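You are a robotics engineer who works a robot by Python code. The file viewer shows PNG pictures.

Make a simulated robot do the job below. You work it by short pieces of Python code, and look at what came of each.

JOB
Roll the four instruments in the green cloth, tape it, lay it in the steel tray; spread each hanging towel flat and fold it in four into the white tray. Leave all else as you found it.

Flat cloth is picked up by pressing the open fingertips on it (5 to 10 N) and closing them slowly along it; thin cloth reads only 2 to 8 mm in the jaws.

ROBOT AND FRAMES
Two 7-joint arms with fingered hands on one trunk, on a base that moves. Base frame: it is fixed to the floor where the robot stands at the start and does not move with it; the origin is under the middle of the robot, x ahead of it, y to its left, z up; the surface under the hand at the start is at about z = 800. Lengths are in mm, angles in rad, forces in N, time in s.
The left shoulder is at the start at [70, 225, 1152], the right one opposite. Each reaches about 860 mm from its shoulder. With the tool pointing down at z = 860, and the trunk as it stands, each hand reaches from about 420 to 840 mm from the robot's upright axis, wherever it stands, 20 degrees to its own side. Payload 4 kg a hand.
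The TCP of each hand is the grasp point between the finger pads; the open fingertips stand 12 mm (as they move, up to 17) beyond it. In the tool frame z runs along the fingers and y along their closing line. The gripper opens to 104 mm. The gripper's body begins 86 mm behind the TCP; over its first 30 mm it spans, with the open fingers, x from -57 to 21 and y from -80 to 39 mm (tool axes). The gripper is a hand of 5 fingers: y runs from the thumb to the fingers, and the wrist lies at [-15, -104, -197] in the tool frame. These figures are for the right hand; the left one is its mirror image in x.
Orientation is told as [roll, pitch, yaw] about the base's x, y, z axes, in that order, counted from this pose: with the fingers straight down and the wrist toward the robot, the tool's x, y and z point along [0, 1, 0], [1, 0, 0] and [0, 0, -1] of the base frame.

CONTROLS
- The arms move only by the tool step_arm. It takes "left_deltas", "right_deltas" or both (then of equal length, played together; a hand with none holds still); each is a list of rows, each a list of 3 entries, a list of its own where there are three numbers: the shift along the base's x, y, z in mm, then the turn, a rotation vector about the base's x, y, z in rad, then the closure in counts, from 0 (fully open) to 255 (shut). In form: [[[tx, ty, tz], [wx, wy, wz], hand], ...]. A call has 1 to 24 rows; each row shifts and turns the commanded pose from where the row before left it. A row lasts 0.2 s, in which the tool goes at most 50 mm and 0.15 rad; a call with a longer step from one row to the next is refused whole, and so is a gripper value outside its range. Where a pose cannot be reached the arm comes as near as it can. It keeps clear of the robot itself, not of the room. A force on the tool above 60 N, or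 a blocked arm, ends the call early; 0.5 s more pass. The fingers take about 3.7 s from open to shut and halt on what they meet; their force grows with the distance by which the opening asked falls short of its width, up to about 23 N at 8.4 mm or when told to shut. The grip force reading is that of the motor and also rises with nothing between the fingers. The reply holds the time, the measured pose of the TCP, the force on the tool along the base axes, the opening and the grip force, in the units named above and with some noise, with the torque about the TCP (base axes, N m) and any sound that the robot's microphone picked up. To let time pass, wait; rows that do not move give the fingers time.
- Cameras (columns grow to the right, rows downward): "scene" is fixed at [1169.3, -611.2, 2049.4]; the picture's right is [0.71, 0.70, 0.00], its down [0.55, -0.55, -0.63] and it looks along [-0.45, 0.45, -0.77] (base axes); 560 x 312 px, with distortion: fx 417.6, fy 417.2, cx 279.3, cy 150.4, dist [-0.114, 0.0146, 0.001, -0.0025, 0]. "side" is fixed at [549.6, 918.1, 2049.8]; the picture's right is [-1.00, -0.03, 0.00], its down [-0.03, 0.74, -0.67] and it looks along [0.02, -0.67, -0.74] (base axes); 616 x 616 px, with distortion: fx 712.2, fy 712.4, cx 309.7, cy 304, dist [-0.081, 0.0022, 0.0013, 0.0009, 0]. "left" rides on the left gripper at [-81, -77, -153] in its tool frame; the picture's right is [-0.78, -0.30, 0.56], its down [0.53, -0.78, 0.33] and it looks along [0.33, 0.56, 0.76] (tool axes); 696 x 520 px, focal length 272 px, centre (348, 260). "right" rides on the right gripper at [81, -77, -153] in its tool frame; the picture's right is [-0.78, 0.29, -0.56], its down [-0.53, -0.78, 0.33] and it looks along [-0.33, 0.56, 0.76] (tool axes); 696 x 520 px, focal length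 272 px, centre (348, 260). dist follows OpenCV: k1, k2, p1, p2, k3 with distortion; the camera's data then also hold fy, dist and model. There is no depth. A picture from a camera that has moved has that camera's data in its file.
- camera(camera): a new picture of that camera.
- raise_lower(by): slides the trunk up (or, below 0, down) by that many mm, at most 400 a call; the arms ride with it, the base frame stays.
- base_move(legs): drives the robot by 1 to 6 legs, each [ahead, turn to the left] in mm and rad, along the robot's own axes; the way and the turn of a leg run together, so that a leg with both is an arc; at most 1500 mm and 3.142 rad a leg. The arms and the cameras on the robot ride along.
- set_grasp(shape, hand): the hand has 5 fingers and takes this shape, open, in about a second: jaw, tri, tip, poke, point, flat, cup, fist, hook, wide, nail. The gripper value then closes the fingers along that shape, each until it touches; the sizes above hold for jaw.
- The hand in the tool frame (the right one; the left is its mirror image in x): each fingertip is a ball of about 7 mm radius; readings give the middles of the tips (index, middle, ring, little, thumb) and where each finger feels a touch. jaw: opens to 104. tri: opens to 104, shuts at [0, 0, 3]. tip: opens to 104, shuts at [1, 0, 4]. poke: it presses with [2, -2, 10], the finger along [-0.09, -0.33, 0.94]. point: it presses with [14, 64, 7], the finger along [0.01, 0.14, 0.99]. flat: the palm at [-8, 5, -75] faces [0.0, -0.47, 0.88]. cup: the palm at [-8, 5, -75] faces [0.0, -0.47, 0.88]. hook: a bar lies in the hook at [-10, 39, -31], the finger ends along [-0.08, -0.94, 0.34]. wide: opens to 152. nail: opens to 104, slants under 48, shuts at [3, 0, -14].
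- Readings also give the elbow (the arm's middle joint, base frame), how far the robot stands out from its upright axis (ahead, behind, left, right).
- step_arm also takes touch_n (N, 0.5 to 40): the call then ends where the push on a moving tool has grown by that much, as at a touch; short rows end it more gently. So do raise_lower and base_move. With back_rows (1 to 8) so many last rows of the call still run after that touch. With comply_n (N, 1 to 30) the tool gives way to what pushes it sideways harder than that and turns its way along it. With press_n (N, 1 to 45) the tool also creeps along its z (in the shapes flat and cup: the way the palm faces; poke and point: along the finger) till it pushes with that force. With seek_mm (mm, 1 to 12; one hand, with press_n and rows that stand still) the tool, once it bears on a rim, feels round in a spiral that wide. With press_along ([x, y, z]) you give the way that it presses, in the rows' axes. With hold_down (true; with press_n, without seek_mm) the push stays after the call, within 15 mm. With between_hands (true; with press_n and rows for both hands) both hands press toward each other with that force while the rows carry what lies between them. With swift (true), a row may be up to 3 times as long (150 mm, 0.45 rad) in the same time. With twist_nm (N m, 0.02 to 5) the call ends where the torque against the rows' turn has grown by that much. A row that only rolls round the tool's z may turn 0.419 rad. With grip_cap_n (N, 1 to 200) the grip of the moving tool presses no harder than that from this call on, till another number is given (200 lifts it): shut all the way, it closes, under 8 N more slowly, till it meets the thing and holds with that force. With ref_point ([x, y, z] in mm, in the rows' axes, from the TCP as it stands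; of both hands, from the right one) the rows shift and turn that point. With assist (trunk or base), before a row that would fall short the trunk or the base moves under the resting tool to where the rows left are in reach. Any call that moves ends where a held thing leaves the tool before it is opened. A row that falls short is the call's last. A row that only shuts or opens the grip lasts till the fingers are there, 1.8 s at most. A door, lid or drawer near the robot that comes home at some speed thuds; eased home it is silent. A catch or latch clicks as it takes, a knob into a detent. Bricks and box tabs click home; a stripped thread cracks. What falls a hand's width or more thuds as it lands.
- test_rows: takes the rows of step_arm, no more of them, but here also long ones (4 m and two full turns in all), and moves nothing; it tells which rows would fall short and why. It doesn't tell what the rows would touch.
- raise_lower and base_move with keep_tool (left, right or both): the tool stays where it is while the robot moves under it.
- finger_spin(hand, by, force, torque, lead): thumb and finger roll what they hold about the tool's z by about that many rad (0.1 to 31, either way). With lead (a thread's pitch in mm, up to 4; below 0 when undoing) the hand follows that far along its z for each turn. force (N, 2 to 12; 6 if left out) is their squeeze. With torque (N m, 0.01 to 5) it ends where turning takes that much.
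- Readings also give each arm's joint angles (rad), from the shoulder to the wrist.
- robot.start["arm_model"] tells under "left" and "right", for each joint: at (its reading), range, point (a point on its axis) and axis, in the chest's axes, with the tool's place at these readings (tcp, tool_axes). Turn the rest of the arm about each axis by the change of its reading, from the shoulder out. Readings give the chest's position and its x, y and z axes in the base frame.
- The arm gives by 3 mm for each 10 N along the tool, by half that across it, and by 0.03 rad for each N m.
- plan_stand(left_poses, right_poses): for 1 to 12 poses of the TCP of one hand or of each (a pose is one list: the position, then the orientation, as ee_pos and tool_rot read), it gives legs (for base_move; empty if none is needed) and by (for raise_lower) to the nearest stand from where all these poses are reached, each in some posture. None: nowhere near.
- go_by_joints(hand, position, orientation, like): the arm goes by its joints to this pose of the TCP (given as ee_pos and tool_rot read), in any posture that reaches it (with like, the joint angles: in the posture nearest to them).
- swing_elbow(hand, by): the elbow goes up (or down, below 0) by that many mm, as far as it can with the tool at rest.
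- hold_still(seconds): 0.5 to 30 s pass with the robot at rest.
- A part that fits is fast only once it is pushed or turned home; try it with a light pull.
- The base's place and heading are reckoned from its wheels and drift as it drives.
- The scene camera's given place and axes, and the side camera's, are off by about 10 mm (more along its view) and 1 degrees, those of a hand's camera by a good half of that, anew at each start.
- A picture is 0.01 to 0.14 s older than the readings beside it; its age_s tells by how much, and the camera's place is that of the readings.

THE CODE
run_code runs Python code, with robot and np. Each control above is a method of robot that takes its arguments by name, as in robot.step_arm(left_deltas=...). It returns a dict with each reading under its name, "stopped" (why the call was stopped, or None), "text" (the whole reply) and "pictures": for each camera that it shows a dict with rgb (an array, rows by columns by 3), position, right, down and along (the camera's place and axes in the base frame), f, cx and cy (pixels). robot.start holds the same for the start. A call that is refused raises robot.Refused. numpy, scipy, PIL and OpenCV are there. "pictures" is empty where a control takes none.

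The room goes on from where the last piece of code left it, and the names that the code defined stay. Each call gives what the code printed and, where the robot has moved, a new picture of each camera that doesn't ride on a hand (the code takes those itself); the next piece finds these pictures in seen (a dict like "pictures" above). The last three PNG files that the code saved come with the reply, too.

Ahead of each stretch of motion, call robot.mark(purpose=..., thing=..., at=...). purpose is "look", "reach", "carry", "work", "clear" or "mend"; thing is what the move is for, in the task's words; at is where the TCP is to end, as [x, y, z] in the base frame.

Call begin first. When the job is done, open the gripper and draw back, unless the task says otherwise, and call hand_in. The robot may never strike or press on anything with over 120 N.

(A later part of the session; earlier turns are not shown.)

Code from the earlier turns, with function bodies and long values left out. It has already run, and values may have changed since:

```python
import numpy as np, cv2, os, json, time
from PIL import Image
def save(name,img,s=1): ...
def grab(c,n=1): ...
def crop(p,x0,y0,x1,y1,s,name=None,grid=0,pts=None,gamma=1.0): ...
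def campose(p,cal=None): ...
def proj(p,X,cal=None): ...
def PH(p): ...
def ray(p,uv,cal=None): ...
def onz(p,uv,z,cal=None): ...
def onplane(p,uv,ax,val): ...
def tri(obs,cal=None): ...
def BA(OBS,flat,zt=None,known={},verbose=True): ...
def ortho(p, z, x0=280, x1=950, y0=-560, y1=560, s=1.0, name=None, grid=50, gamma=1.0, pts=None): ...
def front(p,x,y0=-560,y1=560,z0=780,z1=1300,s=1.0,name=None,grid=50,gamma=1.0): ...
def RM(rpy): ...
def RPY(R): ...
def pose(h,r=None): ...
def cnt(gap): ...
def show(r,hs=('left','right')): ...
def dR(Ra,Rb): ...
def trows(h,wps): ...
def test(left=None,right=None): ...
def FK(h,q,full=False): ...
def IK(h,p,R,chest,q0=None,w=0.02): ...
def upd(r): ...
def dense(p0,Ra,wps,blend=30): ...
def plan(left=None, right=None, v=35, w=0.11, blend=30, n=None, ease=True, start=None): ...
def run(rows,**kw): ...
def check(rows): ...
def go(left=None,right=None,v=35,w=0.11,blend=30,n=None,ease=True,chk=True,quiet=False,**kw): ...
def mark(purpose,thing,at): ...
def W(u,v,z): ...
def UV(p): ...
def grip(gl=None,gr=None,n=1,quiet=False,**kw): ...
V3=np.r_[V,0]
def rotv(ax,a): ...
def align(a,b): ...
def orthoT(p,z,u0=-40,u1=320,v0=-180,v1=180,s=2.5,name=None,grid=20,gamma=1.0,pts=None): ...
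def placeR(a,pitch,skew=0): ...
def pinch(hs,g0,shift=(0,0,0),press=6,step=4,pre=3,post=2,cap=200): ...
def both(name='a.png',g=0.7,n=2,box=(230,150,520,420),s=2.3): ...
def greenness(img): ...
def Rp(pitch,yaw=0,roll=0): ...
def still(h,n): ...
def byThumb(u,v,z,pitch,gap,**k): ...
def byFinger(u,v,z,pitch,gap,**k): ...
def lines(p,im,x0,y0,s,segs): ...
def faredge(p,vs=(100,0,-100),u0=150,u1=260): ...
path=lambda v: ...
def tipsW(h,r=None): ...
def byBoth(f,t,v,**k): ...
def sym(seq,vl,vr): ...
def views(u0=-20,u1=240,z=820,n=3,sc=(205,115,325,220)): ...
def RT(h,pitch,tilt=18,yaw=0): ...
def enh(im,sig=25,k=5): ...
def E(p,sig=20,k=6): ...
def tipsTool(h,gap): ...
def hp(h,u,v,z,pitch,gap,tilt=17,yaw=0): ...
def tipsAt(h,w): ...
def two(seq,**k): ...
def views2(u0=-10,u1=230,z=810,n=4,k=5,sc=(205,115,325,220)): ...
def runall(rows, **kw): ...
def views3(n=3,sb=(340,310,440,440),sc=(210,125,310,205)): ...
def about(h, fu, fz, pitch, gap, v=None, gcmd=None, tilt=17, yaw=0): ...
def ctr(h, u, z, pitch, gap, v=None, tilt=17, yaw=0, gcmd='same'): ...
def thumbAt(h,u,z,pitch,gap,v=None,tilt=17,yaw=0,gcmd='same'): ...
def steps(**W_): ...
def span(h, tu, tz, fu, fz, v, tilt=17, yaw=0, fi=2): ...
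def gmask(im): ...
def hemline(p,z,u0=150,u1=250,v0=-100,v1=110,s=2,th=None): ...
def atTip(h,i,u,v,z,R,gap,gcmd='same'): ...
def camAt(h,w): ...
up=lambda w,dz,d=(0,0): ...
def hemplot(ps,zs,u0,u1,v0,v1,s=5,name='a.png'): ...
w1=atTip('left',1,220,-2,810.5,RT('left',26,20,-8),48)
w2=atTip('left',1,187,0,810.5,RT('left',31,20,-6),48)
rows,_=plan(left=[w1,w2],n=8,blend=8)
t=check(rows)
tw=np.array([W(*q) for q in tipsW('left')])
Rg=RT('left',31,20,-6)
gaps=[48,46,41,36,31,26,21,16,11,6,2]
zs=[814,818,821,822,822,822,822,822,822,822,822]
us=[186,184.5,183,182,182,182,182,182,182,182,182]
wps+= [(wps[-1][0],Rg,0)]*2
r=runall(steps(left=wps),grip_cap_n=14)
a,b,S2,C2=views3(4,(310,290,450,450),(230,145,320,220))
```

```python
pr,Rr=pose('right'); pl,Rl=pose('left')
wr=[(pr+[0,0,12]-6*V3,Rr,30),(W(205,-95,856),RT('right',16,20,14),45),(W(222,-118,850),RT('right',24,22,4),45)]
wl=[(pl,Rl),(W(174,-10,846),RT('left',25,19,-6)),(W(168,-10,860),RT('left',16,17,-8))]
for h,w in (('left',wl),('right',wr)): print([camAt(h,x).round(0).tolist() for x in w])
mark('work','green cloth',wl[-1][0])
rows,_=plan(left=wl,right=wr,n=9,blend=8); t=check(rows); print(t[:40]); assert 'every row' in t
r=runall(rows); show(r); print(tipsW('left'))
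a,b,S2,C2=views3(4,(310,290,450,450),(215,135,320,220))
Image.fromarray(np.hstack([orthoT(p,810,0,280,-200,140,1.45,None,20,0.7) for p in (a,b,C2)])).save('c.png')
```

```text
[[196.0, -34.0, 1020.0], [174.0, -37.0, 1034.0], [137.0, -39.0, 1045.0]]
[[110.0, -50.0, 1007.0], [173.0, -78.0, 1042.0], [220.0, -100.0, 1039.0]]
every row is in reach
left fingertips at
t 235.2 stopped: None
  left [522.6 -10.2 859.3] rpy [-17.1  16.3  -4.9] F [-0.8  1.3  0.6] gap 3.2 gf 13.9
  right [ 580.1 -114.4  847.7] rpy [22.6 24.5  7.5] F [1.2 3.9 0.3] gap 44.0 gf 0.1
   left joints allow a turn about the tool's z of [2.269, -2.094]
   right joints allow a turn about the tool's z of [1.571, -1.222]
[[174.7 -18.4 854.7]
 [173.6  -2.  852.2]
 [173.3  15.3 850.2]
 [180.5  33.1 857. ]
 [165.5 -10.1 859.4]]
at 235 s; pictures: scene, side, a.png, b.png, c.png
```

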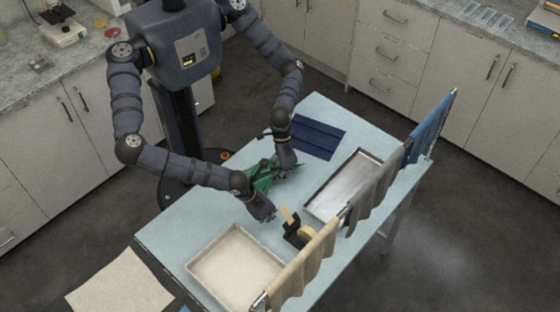

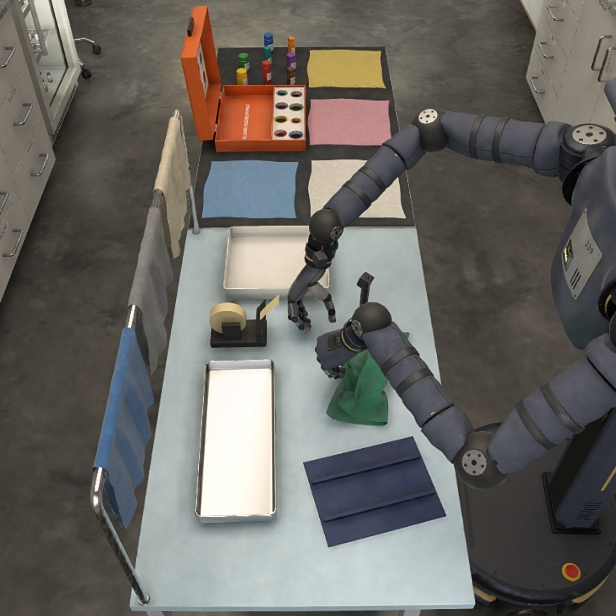

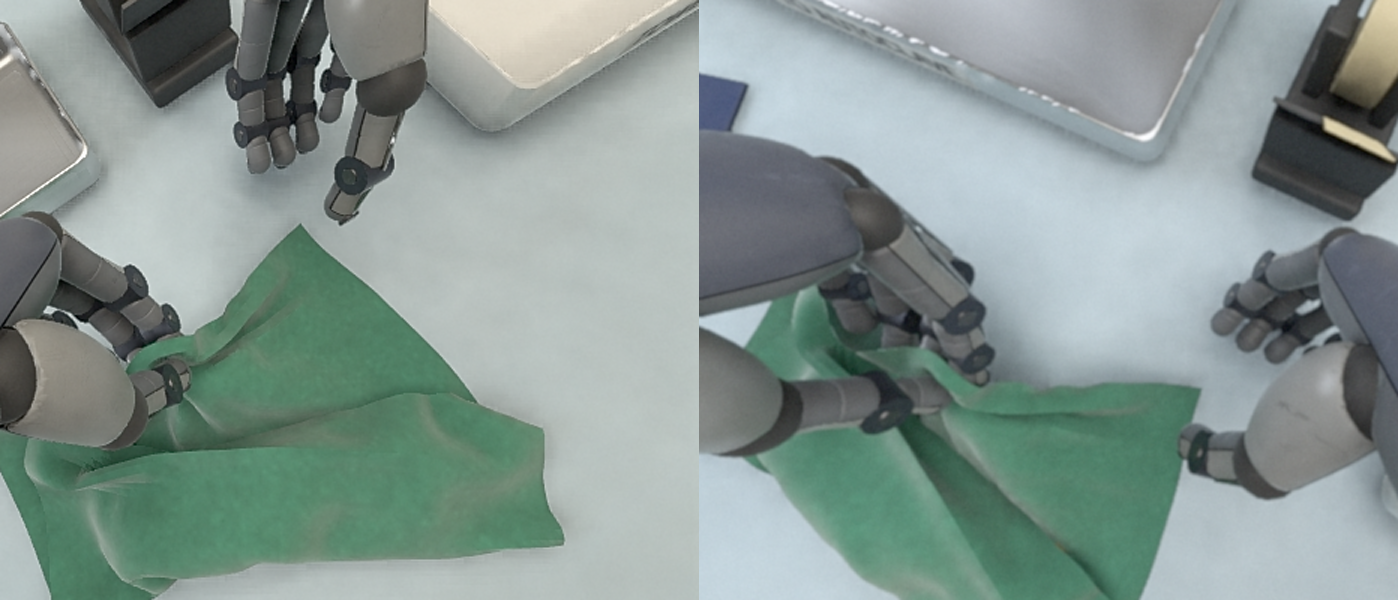

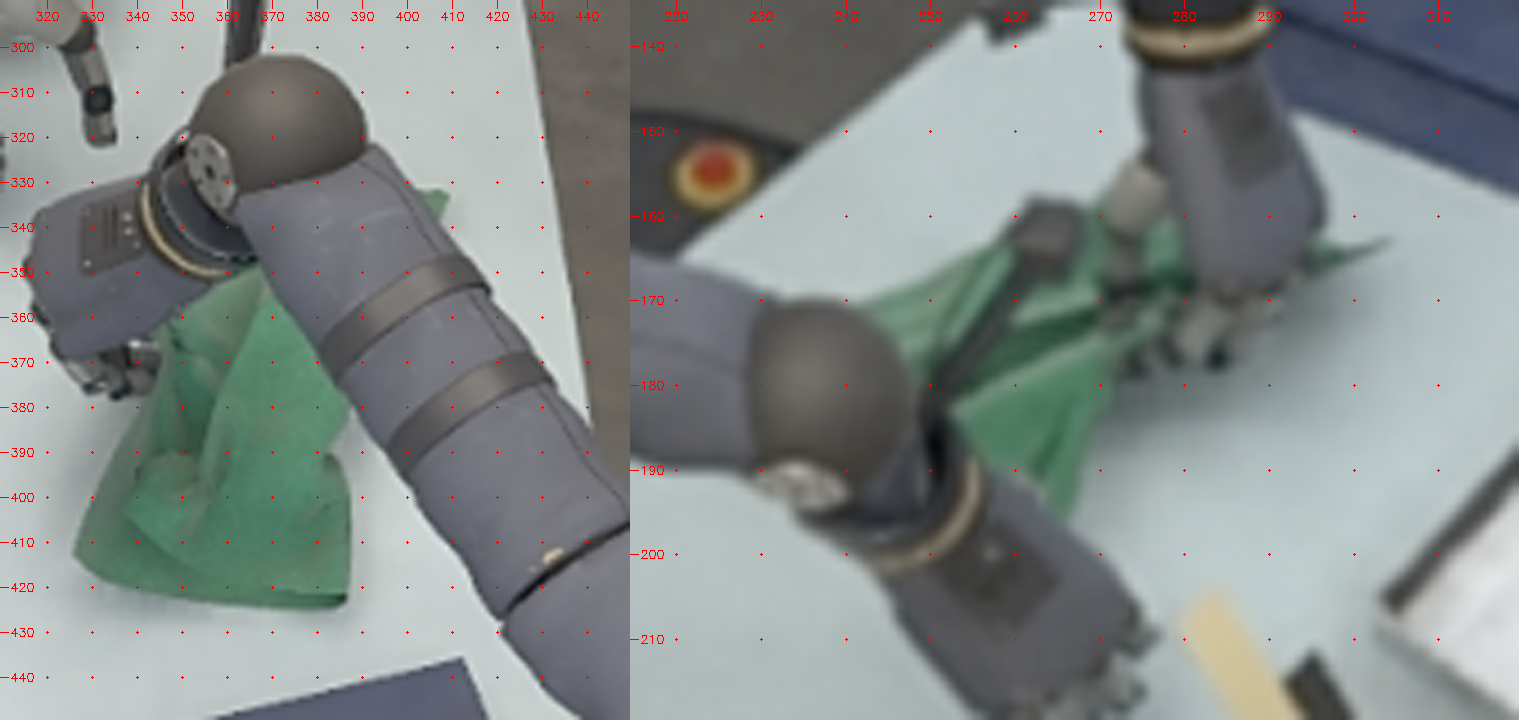

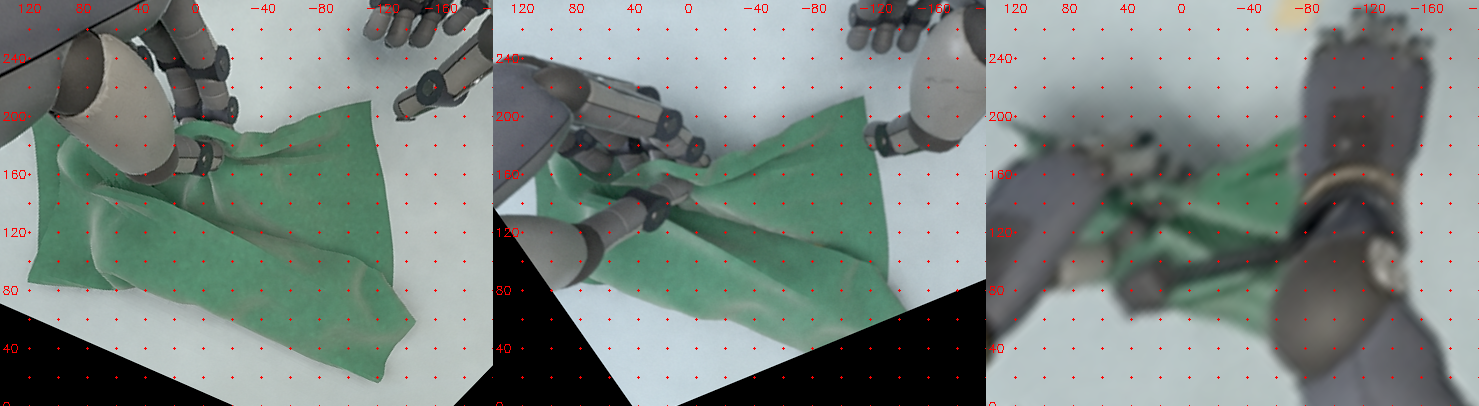

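```python
wl=[(W(152,-8,869),RT('left',8,17,-9)),(W(132,-5,873),RT('left',0,17,-10))]
mark('work','green cloth',wl[-1][0])
rows,_=plan(left=wl,n=6,blend=8); t=check(rows); print(t[:40]); assert 'every row' in t
r=runall(rows); show(r); print(tipsW('left'))
a,b,S2,C2=views3(5,(310,290,450,450),(215,135,320,220))
hemplot((a,b,C2),(803,813,823,833),120,225,-150,-10,name='c.png')
```

```text
every row is in reach
left fingertips at
t 236.9 stopped: None
  left [484.7  -7.2 873.3] rpy [-17.1   0.   -6.6] F [-2.8  0.9  0.5] gap 2.4 gf 14.5
  right [ 580.3 -115.   847.7] rpy [22.6 24.4  7.5] F [1.1 3.6 0.2] gap 44.0 gf 0.1
   left joints allow a turn about the tool's z of [3.84, -1.047]
[[137.8 -13.6 870.8]
 [137.3   2.9 867.1]
 [138.8  19.8 864.7]
 [144.4  37.8 872.5]
 [127.9  -5.  872.4]]
at 238 s; pictures: scene, side, a.png, b.png, c.png
```

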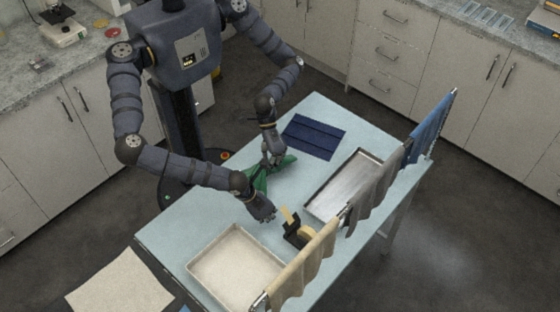

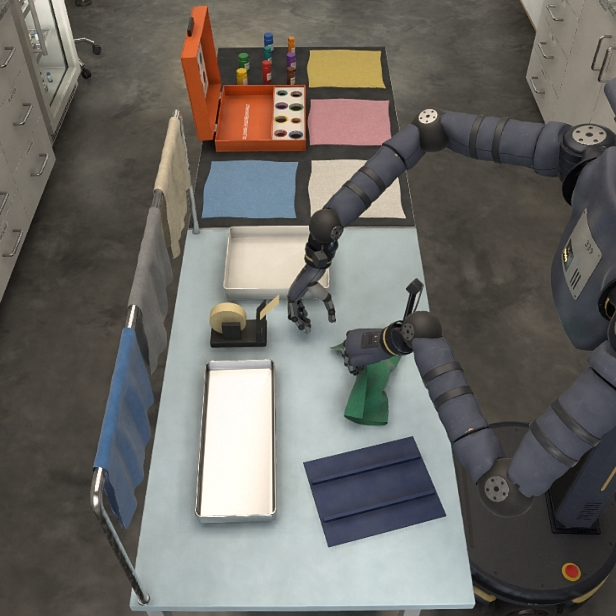

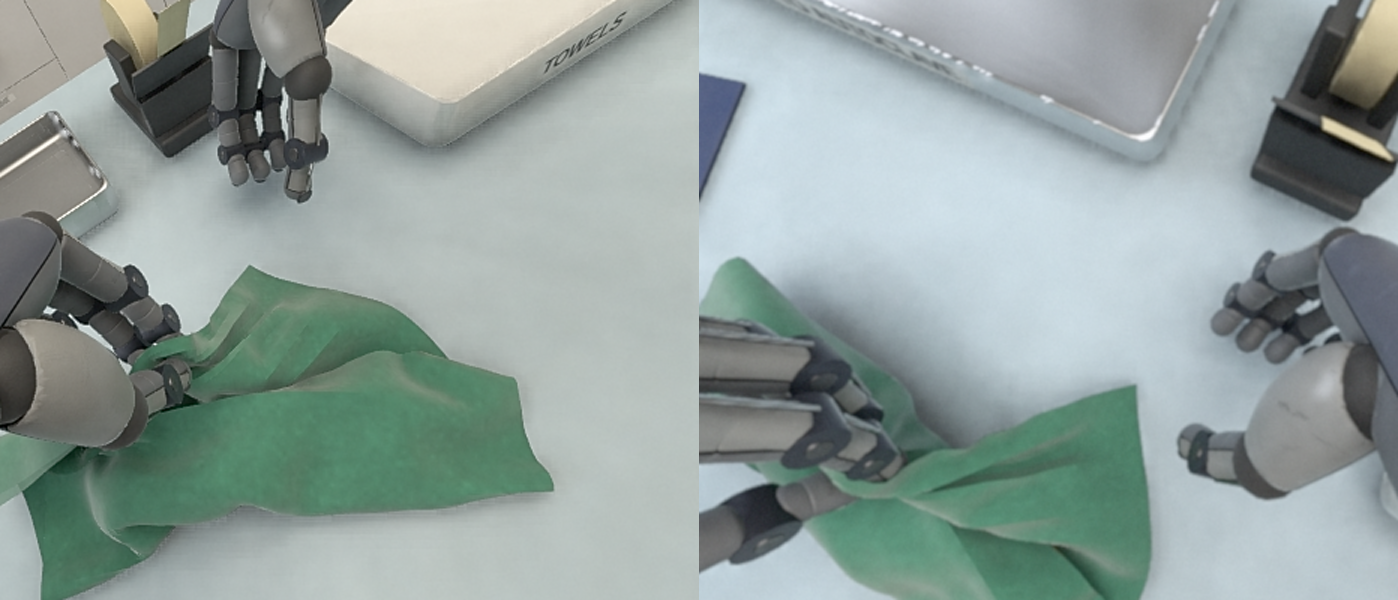

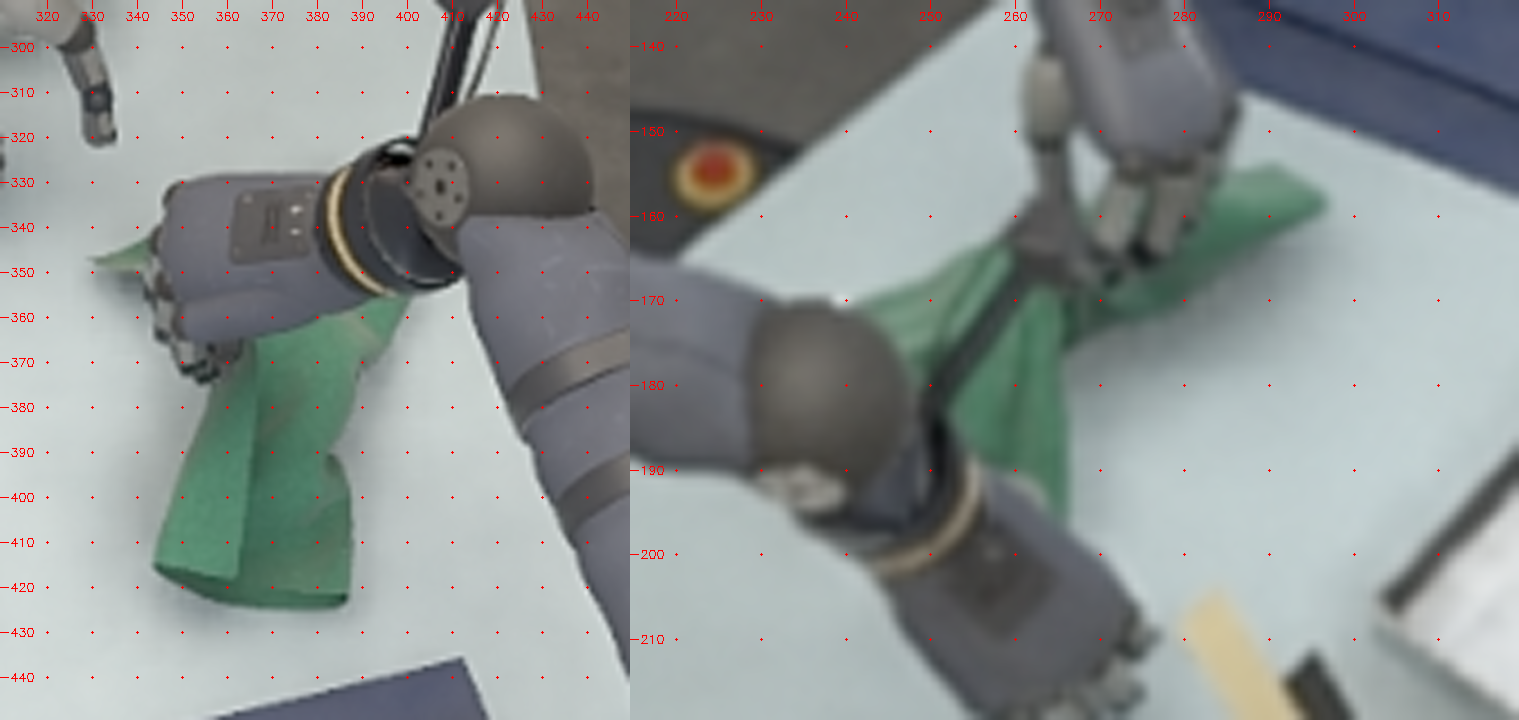

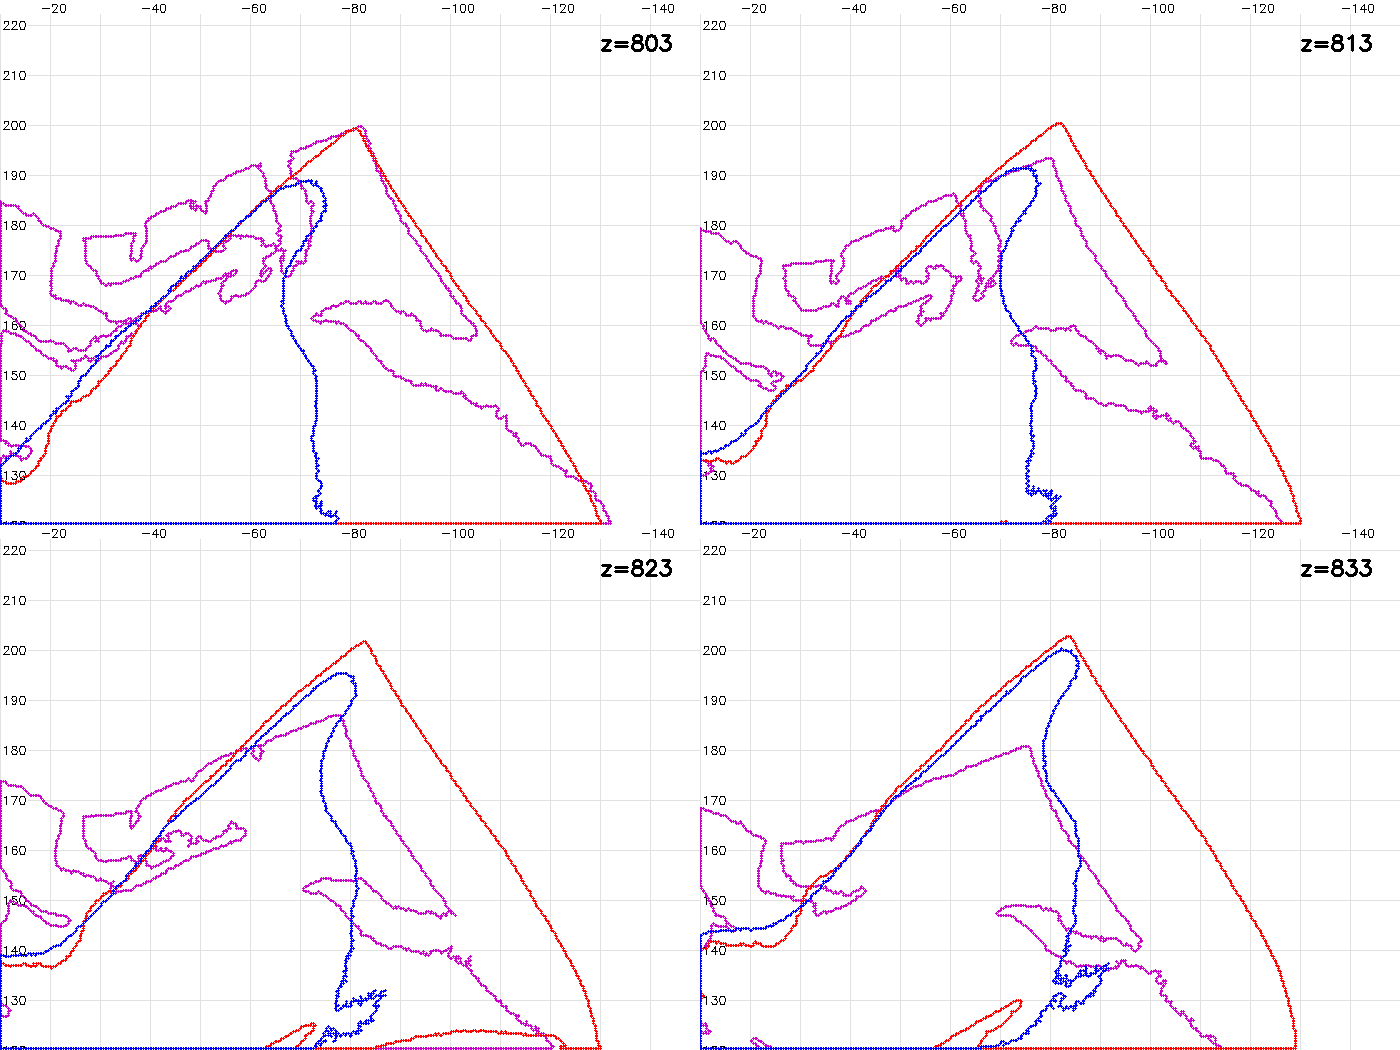

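```python
Re=RT('right',28,20,42)
e0=atTip('right',1,228,-58,828,RT('right',27,21,28),48); e1=atTip('right',1,193,-33,812,Re,48); e2=atTip('right',1,160,-65,811,Re,48)
for w in (e0,e1,e2): print(UV(w[0]),camAt('right',w).round(0),tipsAt('right',w).round(0).tolist())
print(camAt('left',pose('left')))
rows,_=plan(right=[e0,e1,e2],v=16,blend=10); t=check(rows); print(len(rows['right']),t[:300])
```

```text
[202.6 -61.9 848.6] [ 201.  -39. 1037.] [[223.0, -43.0, 833.0], [228.0, -58.0, 828.0], [236.0, -73.0, 825.0], [248.0, -88.0, 830.0], [176.0, -75.0, 861.0]]
[169.4 -42.6 832.9] [ 163.  -17. 1020.] [[184.0, -20.0, 817.0], [193.0, -33.0, 812.0], [204.0, -46.0, 810.0], [220.0, -57.0, 814.0], [147.0, -62.0, 845.0]]
[136.4 -74.6 831.9] [ 130.  -49. 1019.] [[151.0, -52.0, 816.0], [160.0, -65.0, 811.0], [171.0, -78.0, 809.0], [187.0, -89.0, 813.0], [114.0, -94.0, 844.0]]
[  50.   -23.8 1043.4]
11 every row is in reach
right fingertips at the last pose, as now bent (base frame): [[507.0, -54.0, 816.0], [516.0, -67.0, 811.0], [528.0, -80.0, 809.0], [544.0, -90.0, 814.0], [473.0, -96.0, 843.0]]
at 238 s; pictures: scene, side
```

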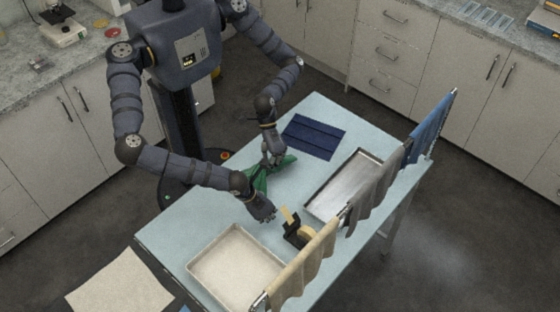

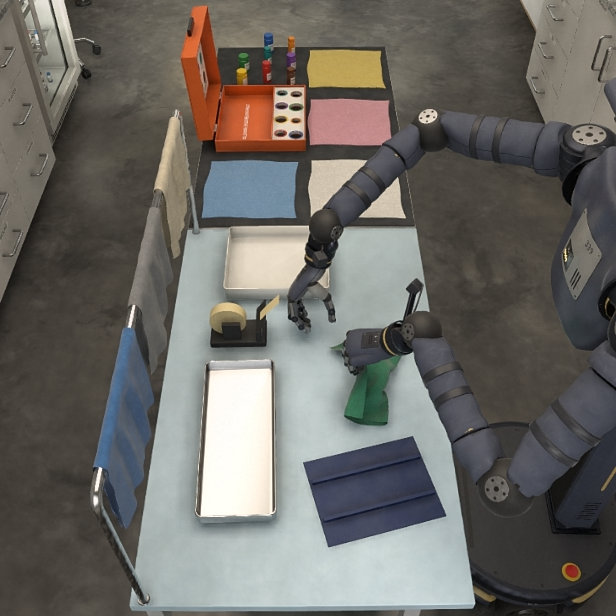

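```python
e1=atTip('right',1,189,-28,812,Re,48); e2=atTip('right',1,161,-55,811.5,Re,48); e3=atTip('right',1,152,-66,822,Re,48)
mark('reach','green cloth',e3[0])
rows,_=plan(right=[e0,e1,e2,e3],v=14,blend=8); t=check(rows); print(len(rows['right']),t[:40]); assert 'every row' in t
r=runall(rows); show(r); print(tipsW('right'))
a,b,S2,C2=views3(5,(310,290,450,450),(215,135,320,220))
Image.fromarray(np.hstack([crop(a,300,220,480,400,4.1,None,0,None,gamma=0.8),crop(b,240,200,420,380,4.1,None,0,None,gamma=0.8)])).save('c.png')
```

```text
13 every row is in reach
right fingertips a
t 240.5 stopped: None
  left [484.6  -7.3 873. ] rpy [-17.1   0.1  -6.6] F [0.1 1.1 0.6] gap 2.4 gf 13.9
  right [485.6 -78.7 842.1] rpy [19.9 28.  44.8] F [ 0.8  3.2 -1.1] gap 47.6 gf 0.0
   right joints allow a turn about the tool's z of [2.443, -1.396]
[[144.  -53.7 826.4]
 [151.8 -67.2 820.6]
 [163.4 -80.8 819.2]
 [178.4 -91.3 822.8]
 [105.2 -96.1 854.4]]
at 241 s; pictures: scene, side, a.png, b.png, c.png
```

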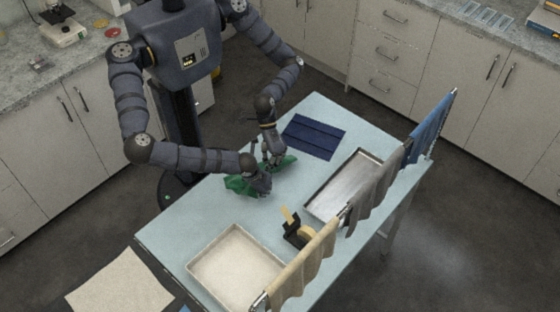

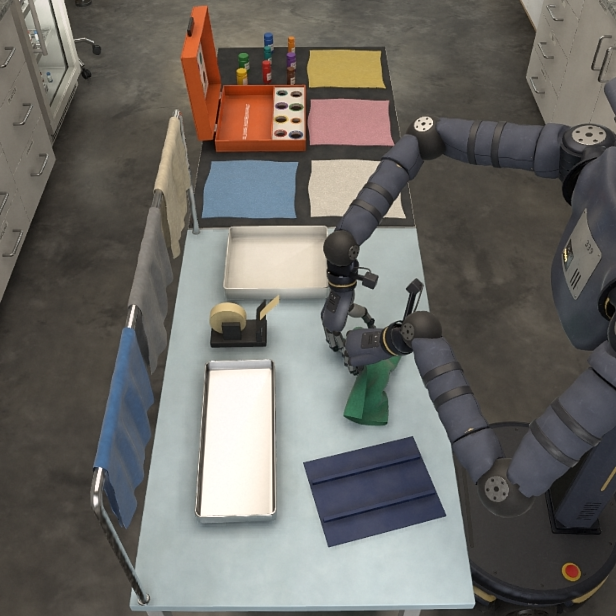

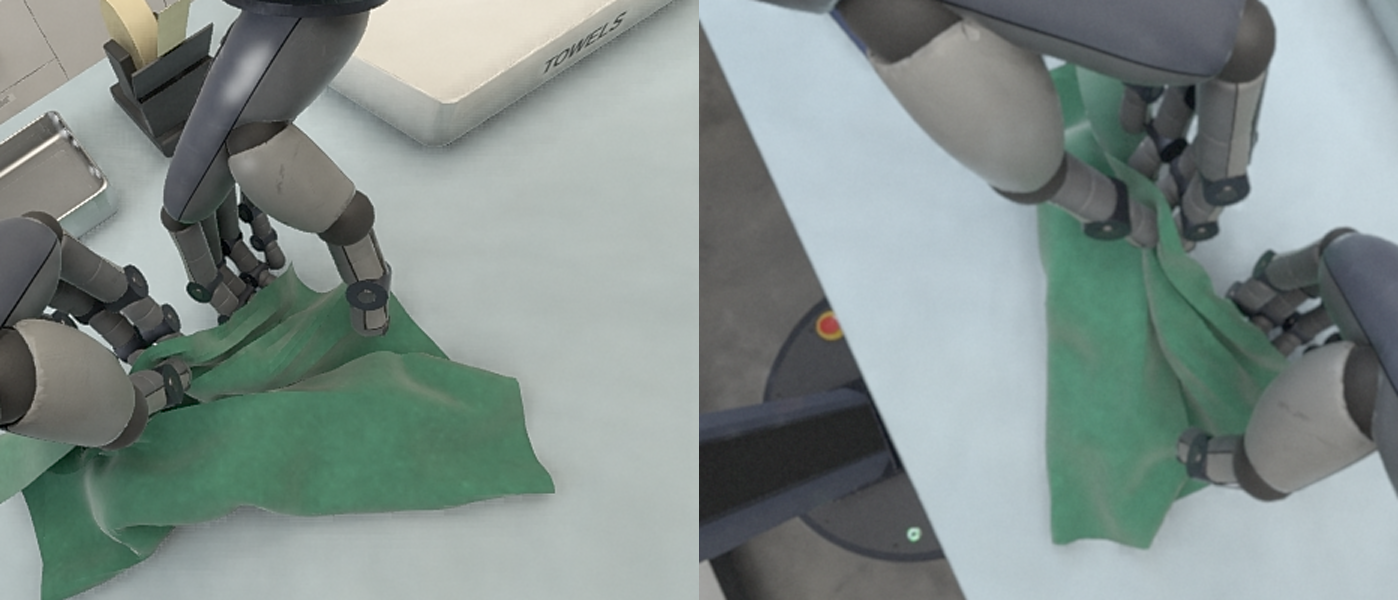

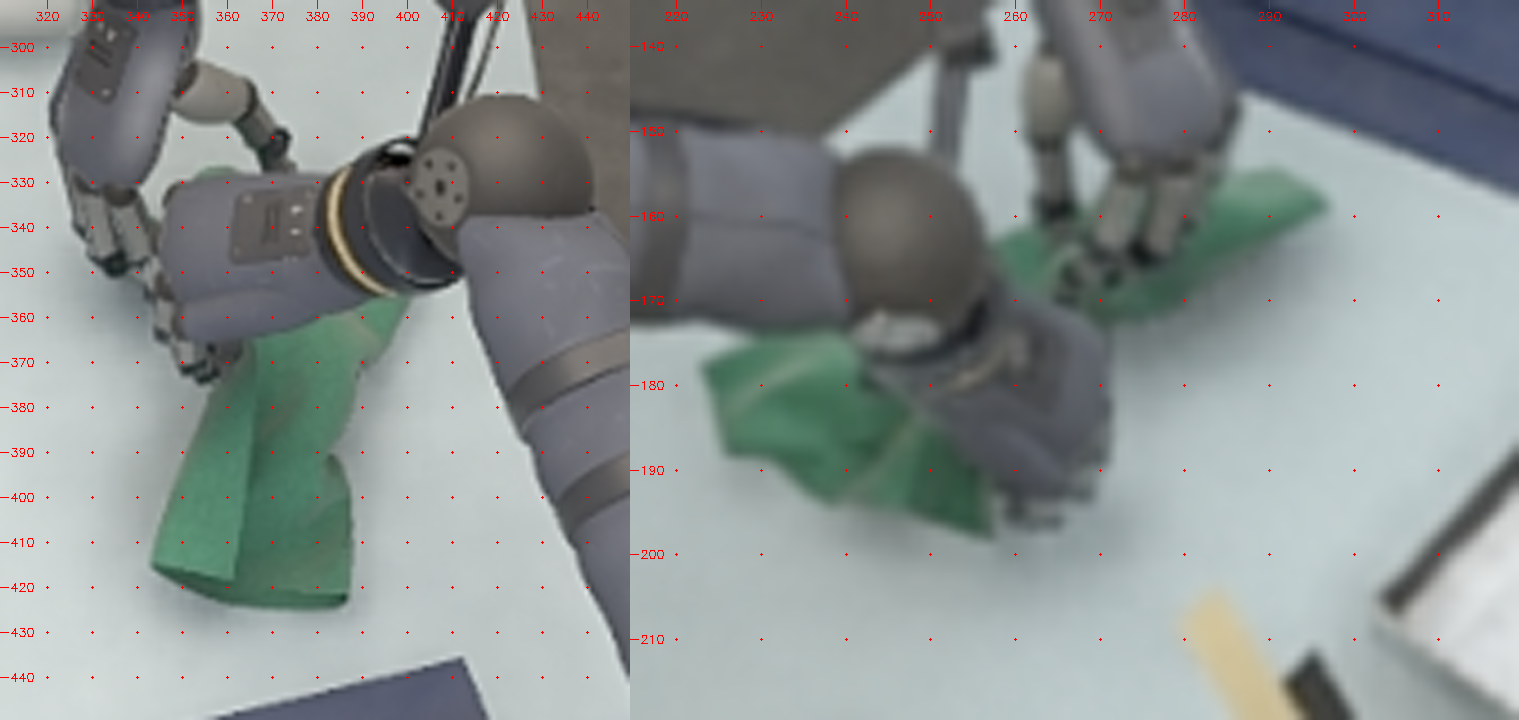

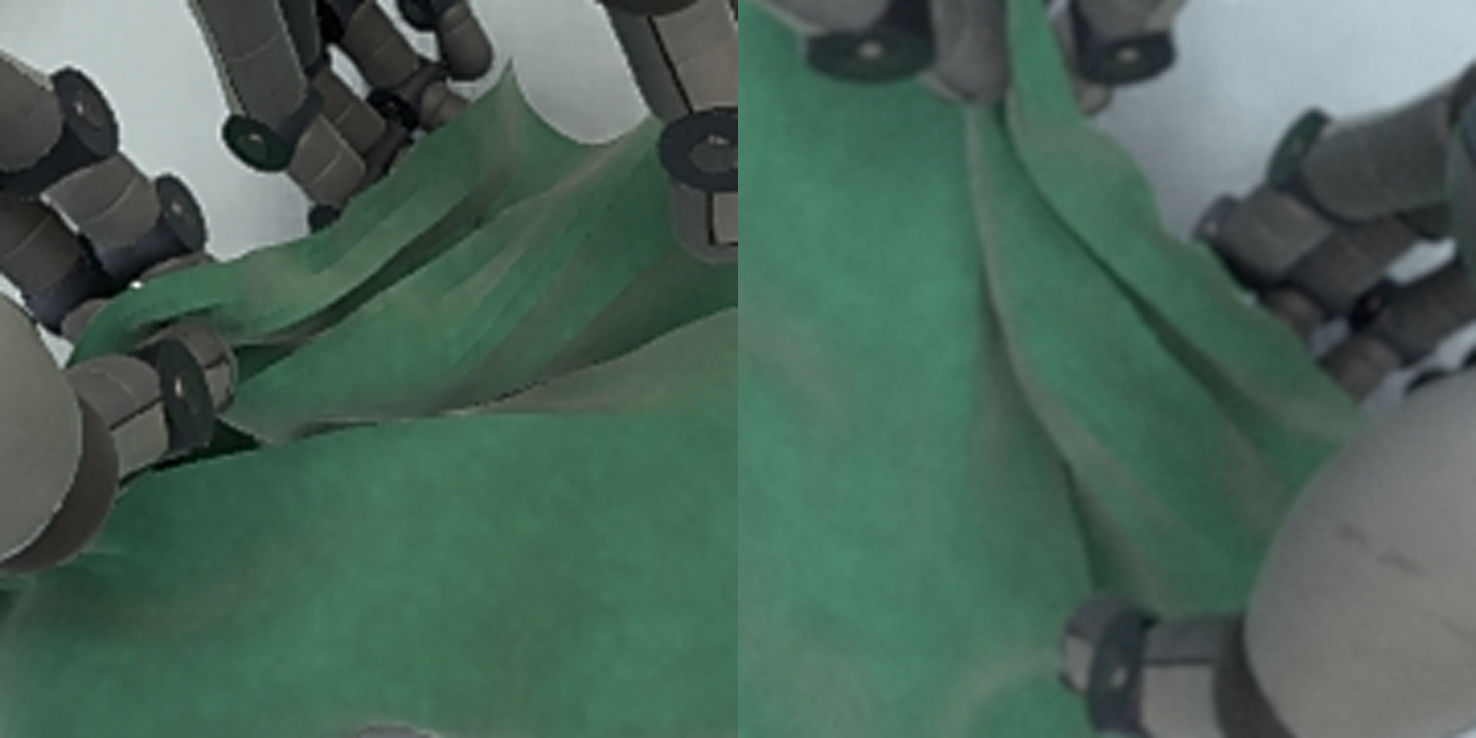

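```python
gaps=[48,44,39,34,29,24,19,14,9,4,0]
zs=[826,832,837,841,843,844,844,844,844,844,844]; us=[150,148,146,144,143,143,143,143,143,143,143]; vs=[-68,-69,-70,-71,-71,-71,-71,-71,-71,-71,-71]
wps=[atTip('right',1,u,v,z,RT('right',28-0.3*i,20,42-0.8*i),max(g,4),g) for i,(u,v,z,g) in enumerate(zip(us,vs,zs,gaps))]
wps+= [wps[-1]]*2
print(camAt('right',wps[-1]))
mark('work','green cloth',wps[-1][0])
rows=steps(right=wps); t=check(rows); assert 'every row' in t,t
r=runall(rows,grip_cap_n=14); show(r); print(tipsW('right'))
a,b,S2,C2=views3(4,(310,290,450,450),(215,135,320,220))
Image.fromarray(np.hstack([crop(a,300,220,480,400,4.1,None,0,None,gamma=0.8),crop(b,240,200,420,380,4.1,None,0,None,gamma=0.8)])).save('c.png')
```

```text
[ 122.8  -45.5 1042.3]
t 243.6 stopped: None
  left [484.6  -7.6 873. ] rpy [-17.1   0.1  -6.6] F [-0.7  0.6 -0.8] gap 2.2 gf 13.8
  right [491.1 -68.7 854.6] rpy [20.1 25.1 37.1] F [-0.9  0.3  1.3] gap 0.0 gf 13.9
   left_mean force [-0.64, 0.82, -0.76]
   right_mean force [-0.94, -0.42, 0.84]
   right joints allow a turn about the tool's z of [2.443, -1.571]
[[ 131.6  -58.8  850. ]
 [ 137.4  -74.6  846.2]
 [ 145.   -91.9  847.1]
 [ 159.  -103.7  850.9]
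 [ 127.5  -68.9  853.5]]
at 245 s; pictures: scene, side, a.png, b.png, c.png
```

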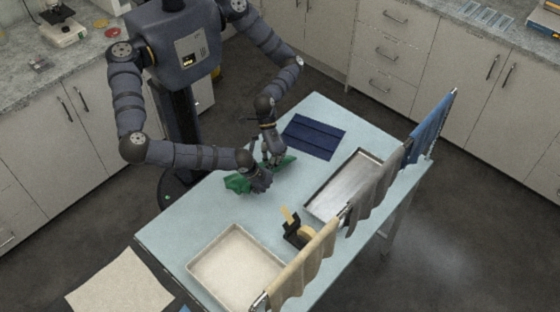

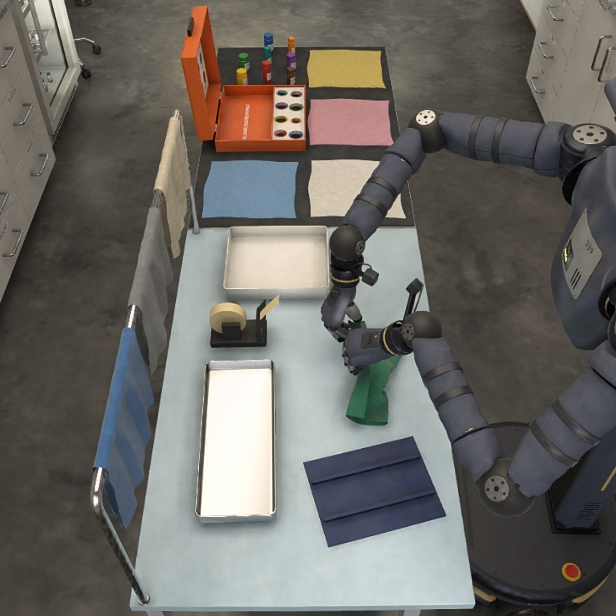

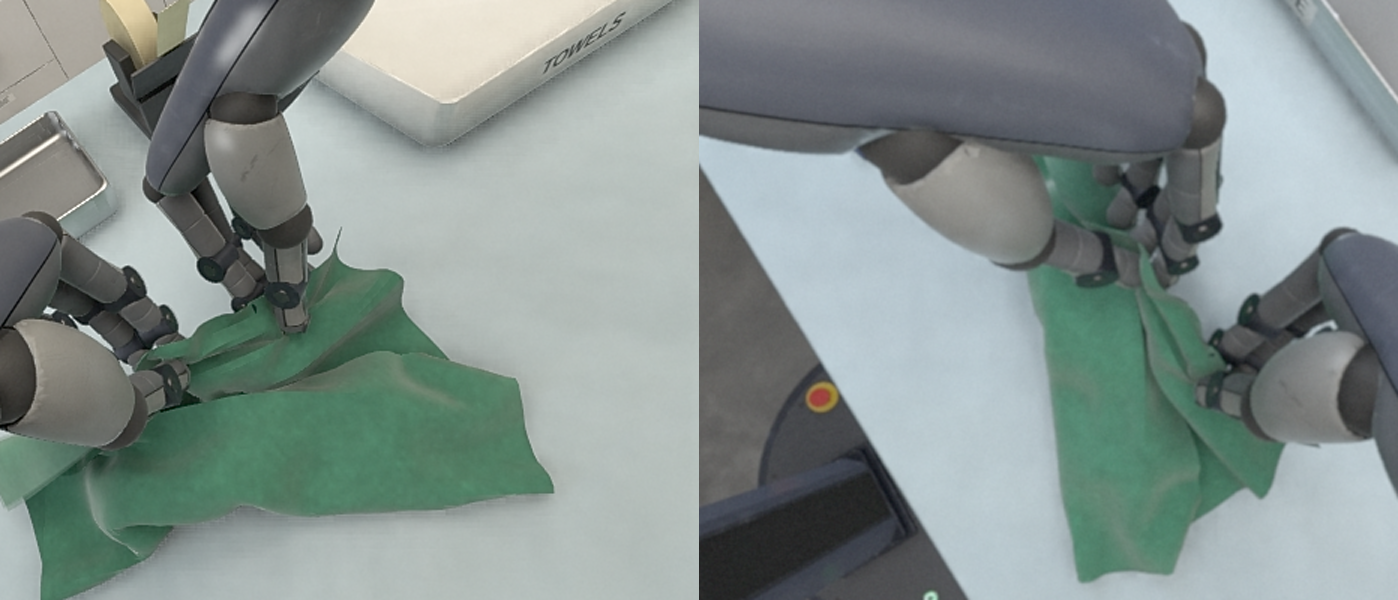

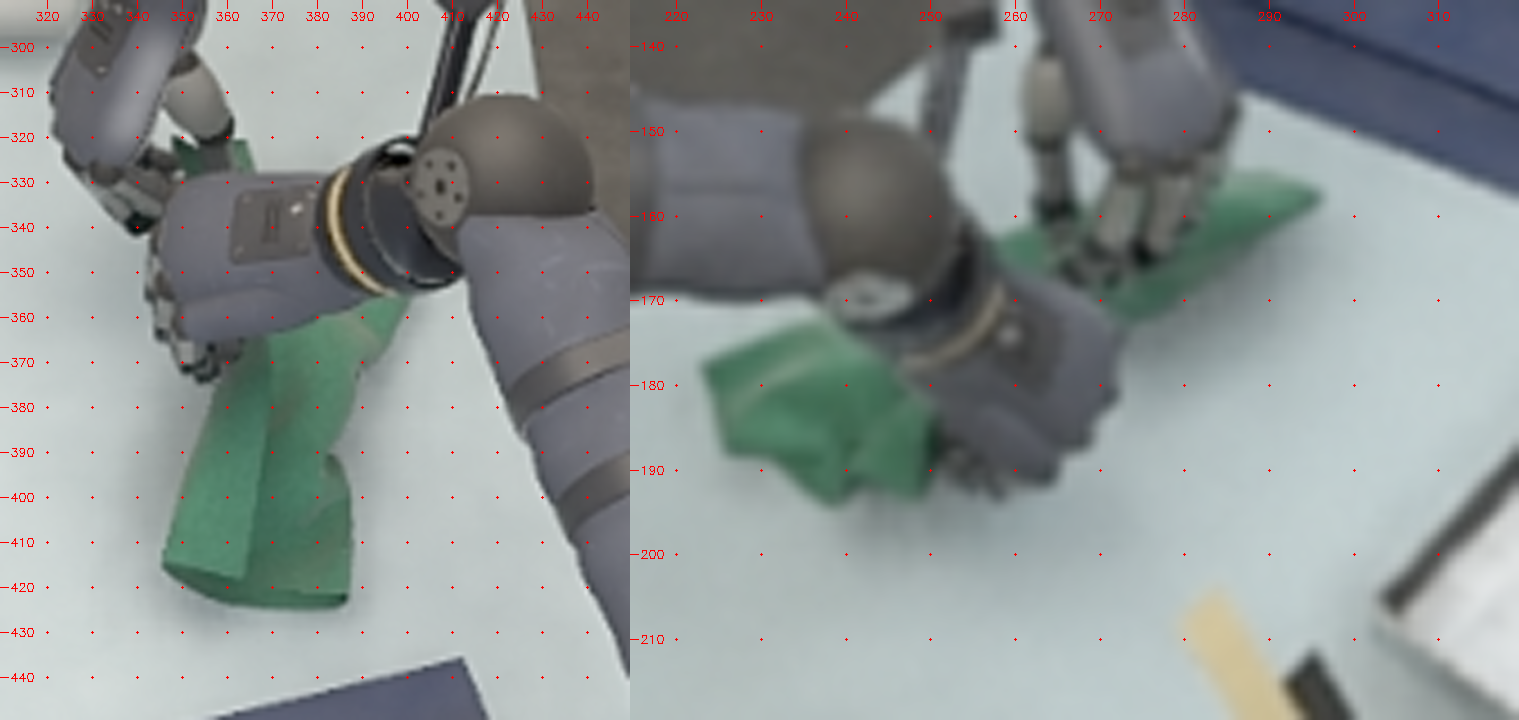

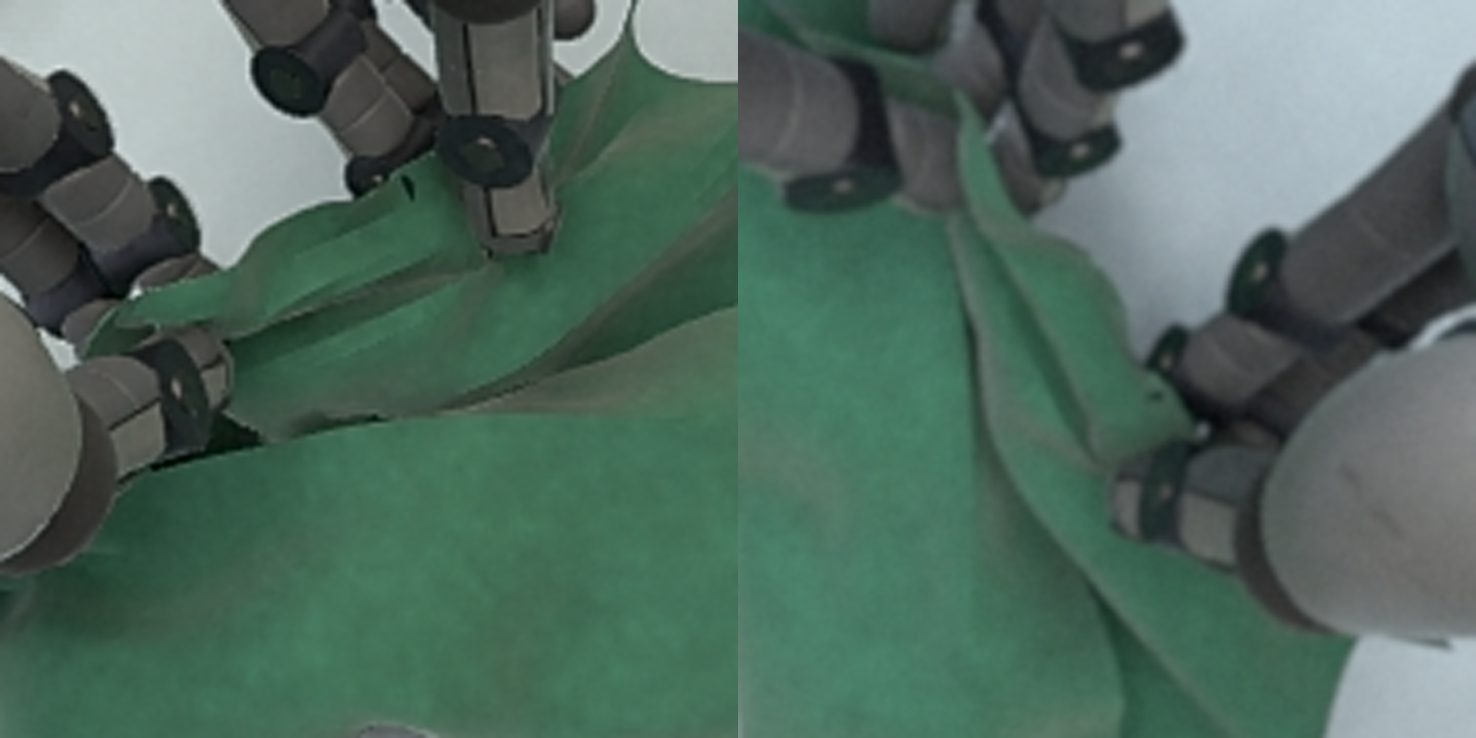

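```python
wl=[(W(122,-4,871),RT('left',-8,17,-11)),(W(103,1,862),RT('left',-16,17,-14)),(W(86,5,848),RT('left',-20,17,-15))]
wr=[(W(116,-72,869),RT('right',18,20,20)),(W(86,-72,864),RT('right',10,20,5)),(W(62,-68,848),RT('right',4,20,-6))]
for h,w in (('left',wl),('right',wr)): print([camAt(h,x).round(0).tolist() for x in w])
mark('work','green cloth',wl[-1][0])
rows,_=plan(left=wl,right=wr,n=11,blend=12); t=check(rows); print(t[:40]); assert 'every row' in t,t
r=runall(rows); show(r); print(tipsW('left'),tipsW('right'))
a,b,S2,C2=views3(5,(330,300,450,440),(215,135,320,210))
Image.fromarray(np.hstack([orthoT(p,820,-10,200,-180,140,1.55,None,20,0.7) for p in (a,b,C2)])).save('c.png')
```

```text
[[18.0, -17.0, 1029.0], [-22.0, -2.0, 1004.0], [-49.0, 7.0, 981.0]]
[[89.0, -57.0, 1056.0], [38.0, -52.0, 1046.0], [-0.0, -38.0, 1024.0]]
every row is in reach
left fingertips at
t 247.2 stopped: None
  left [436.7  -2.8 848.7] rpy [-17.1 -20.1 -12.4] F [-2.7 -4.4  1.1] gap 2.2 gf 14.2
  right [418.9 -71.2 849.4] rpy [20.3  3.8 -2.8] F [4.7 4.2 0.7] gap 0.0 gf 13.6
   left joints allow a turn about the tool's z of [5.76, -1.571]
   right joints allow a turn about the tool's z of [1.571, -6.109]
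[[ 90.9  -6.  850. ]
 [ 91.9  10.4 844.6]
 [ 96.3  25.2 841.7]
 [100.9  43.3 850. ]
 [ 80.7   2.2 846.7]] [[  69.1  -58.6  845.8]
 [  63.3  -72.9  841.7]
 [  57.2  -91.6  840.4]
 [  58.6 -109.6  845.7]
 [  58.4  -62.4  846.5]]
at 247 s; pictures: scene, side, a.png, b.png, c.png
```

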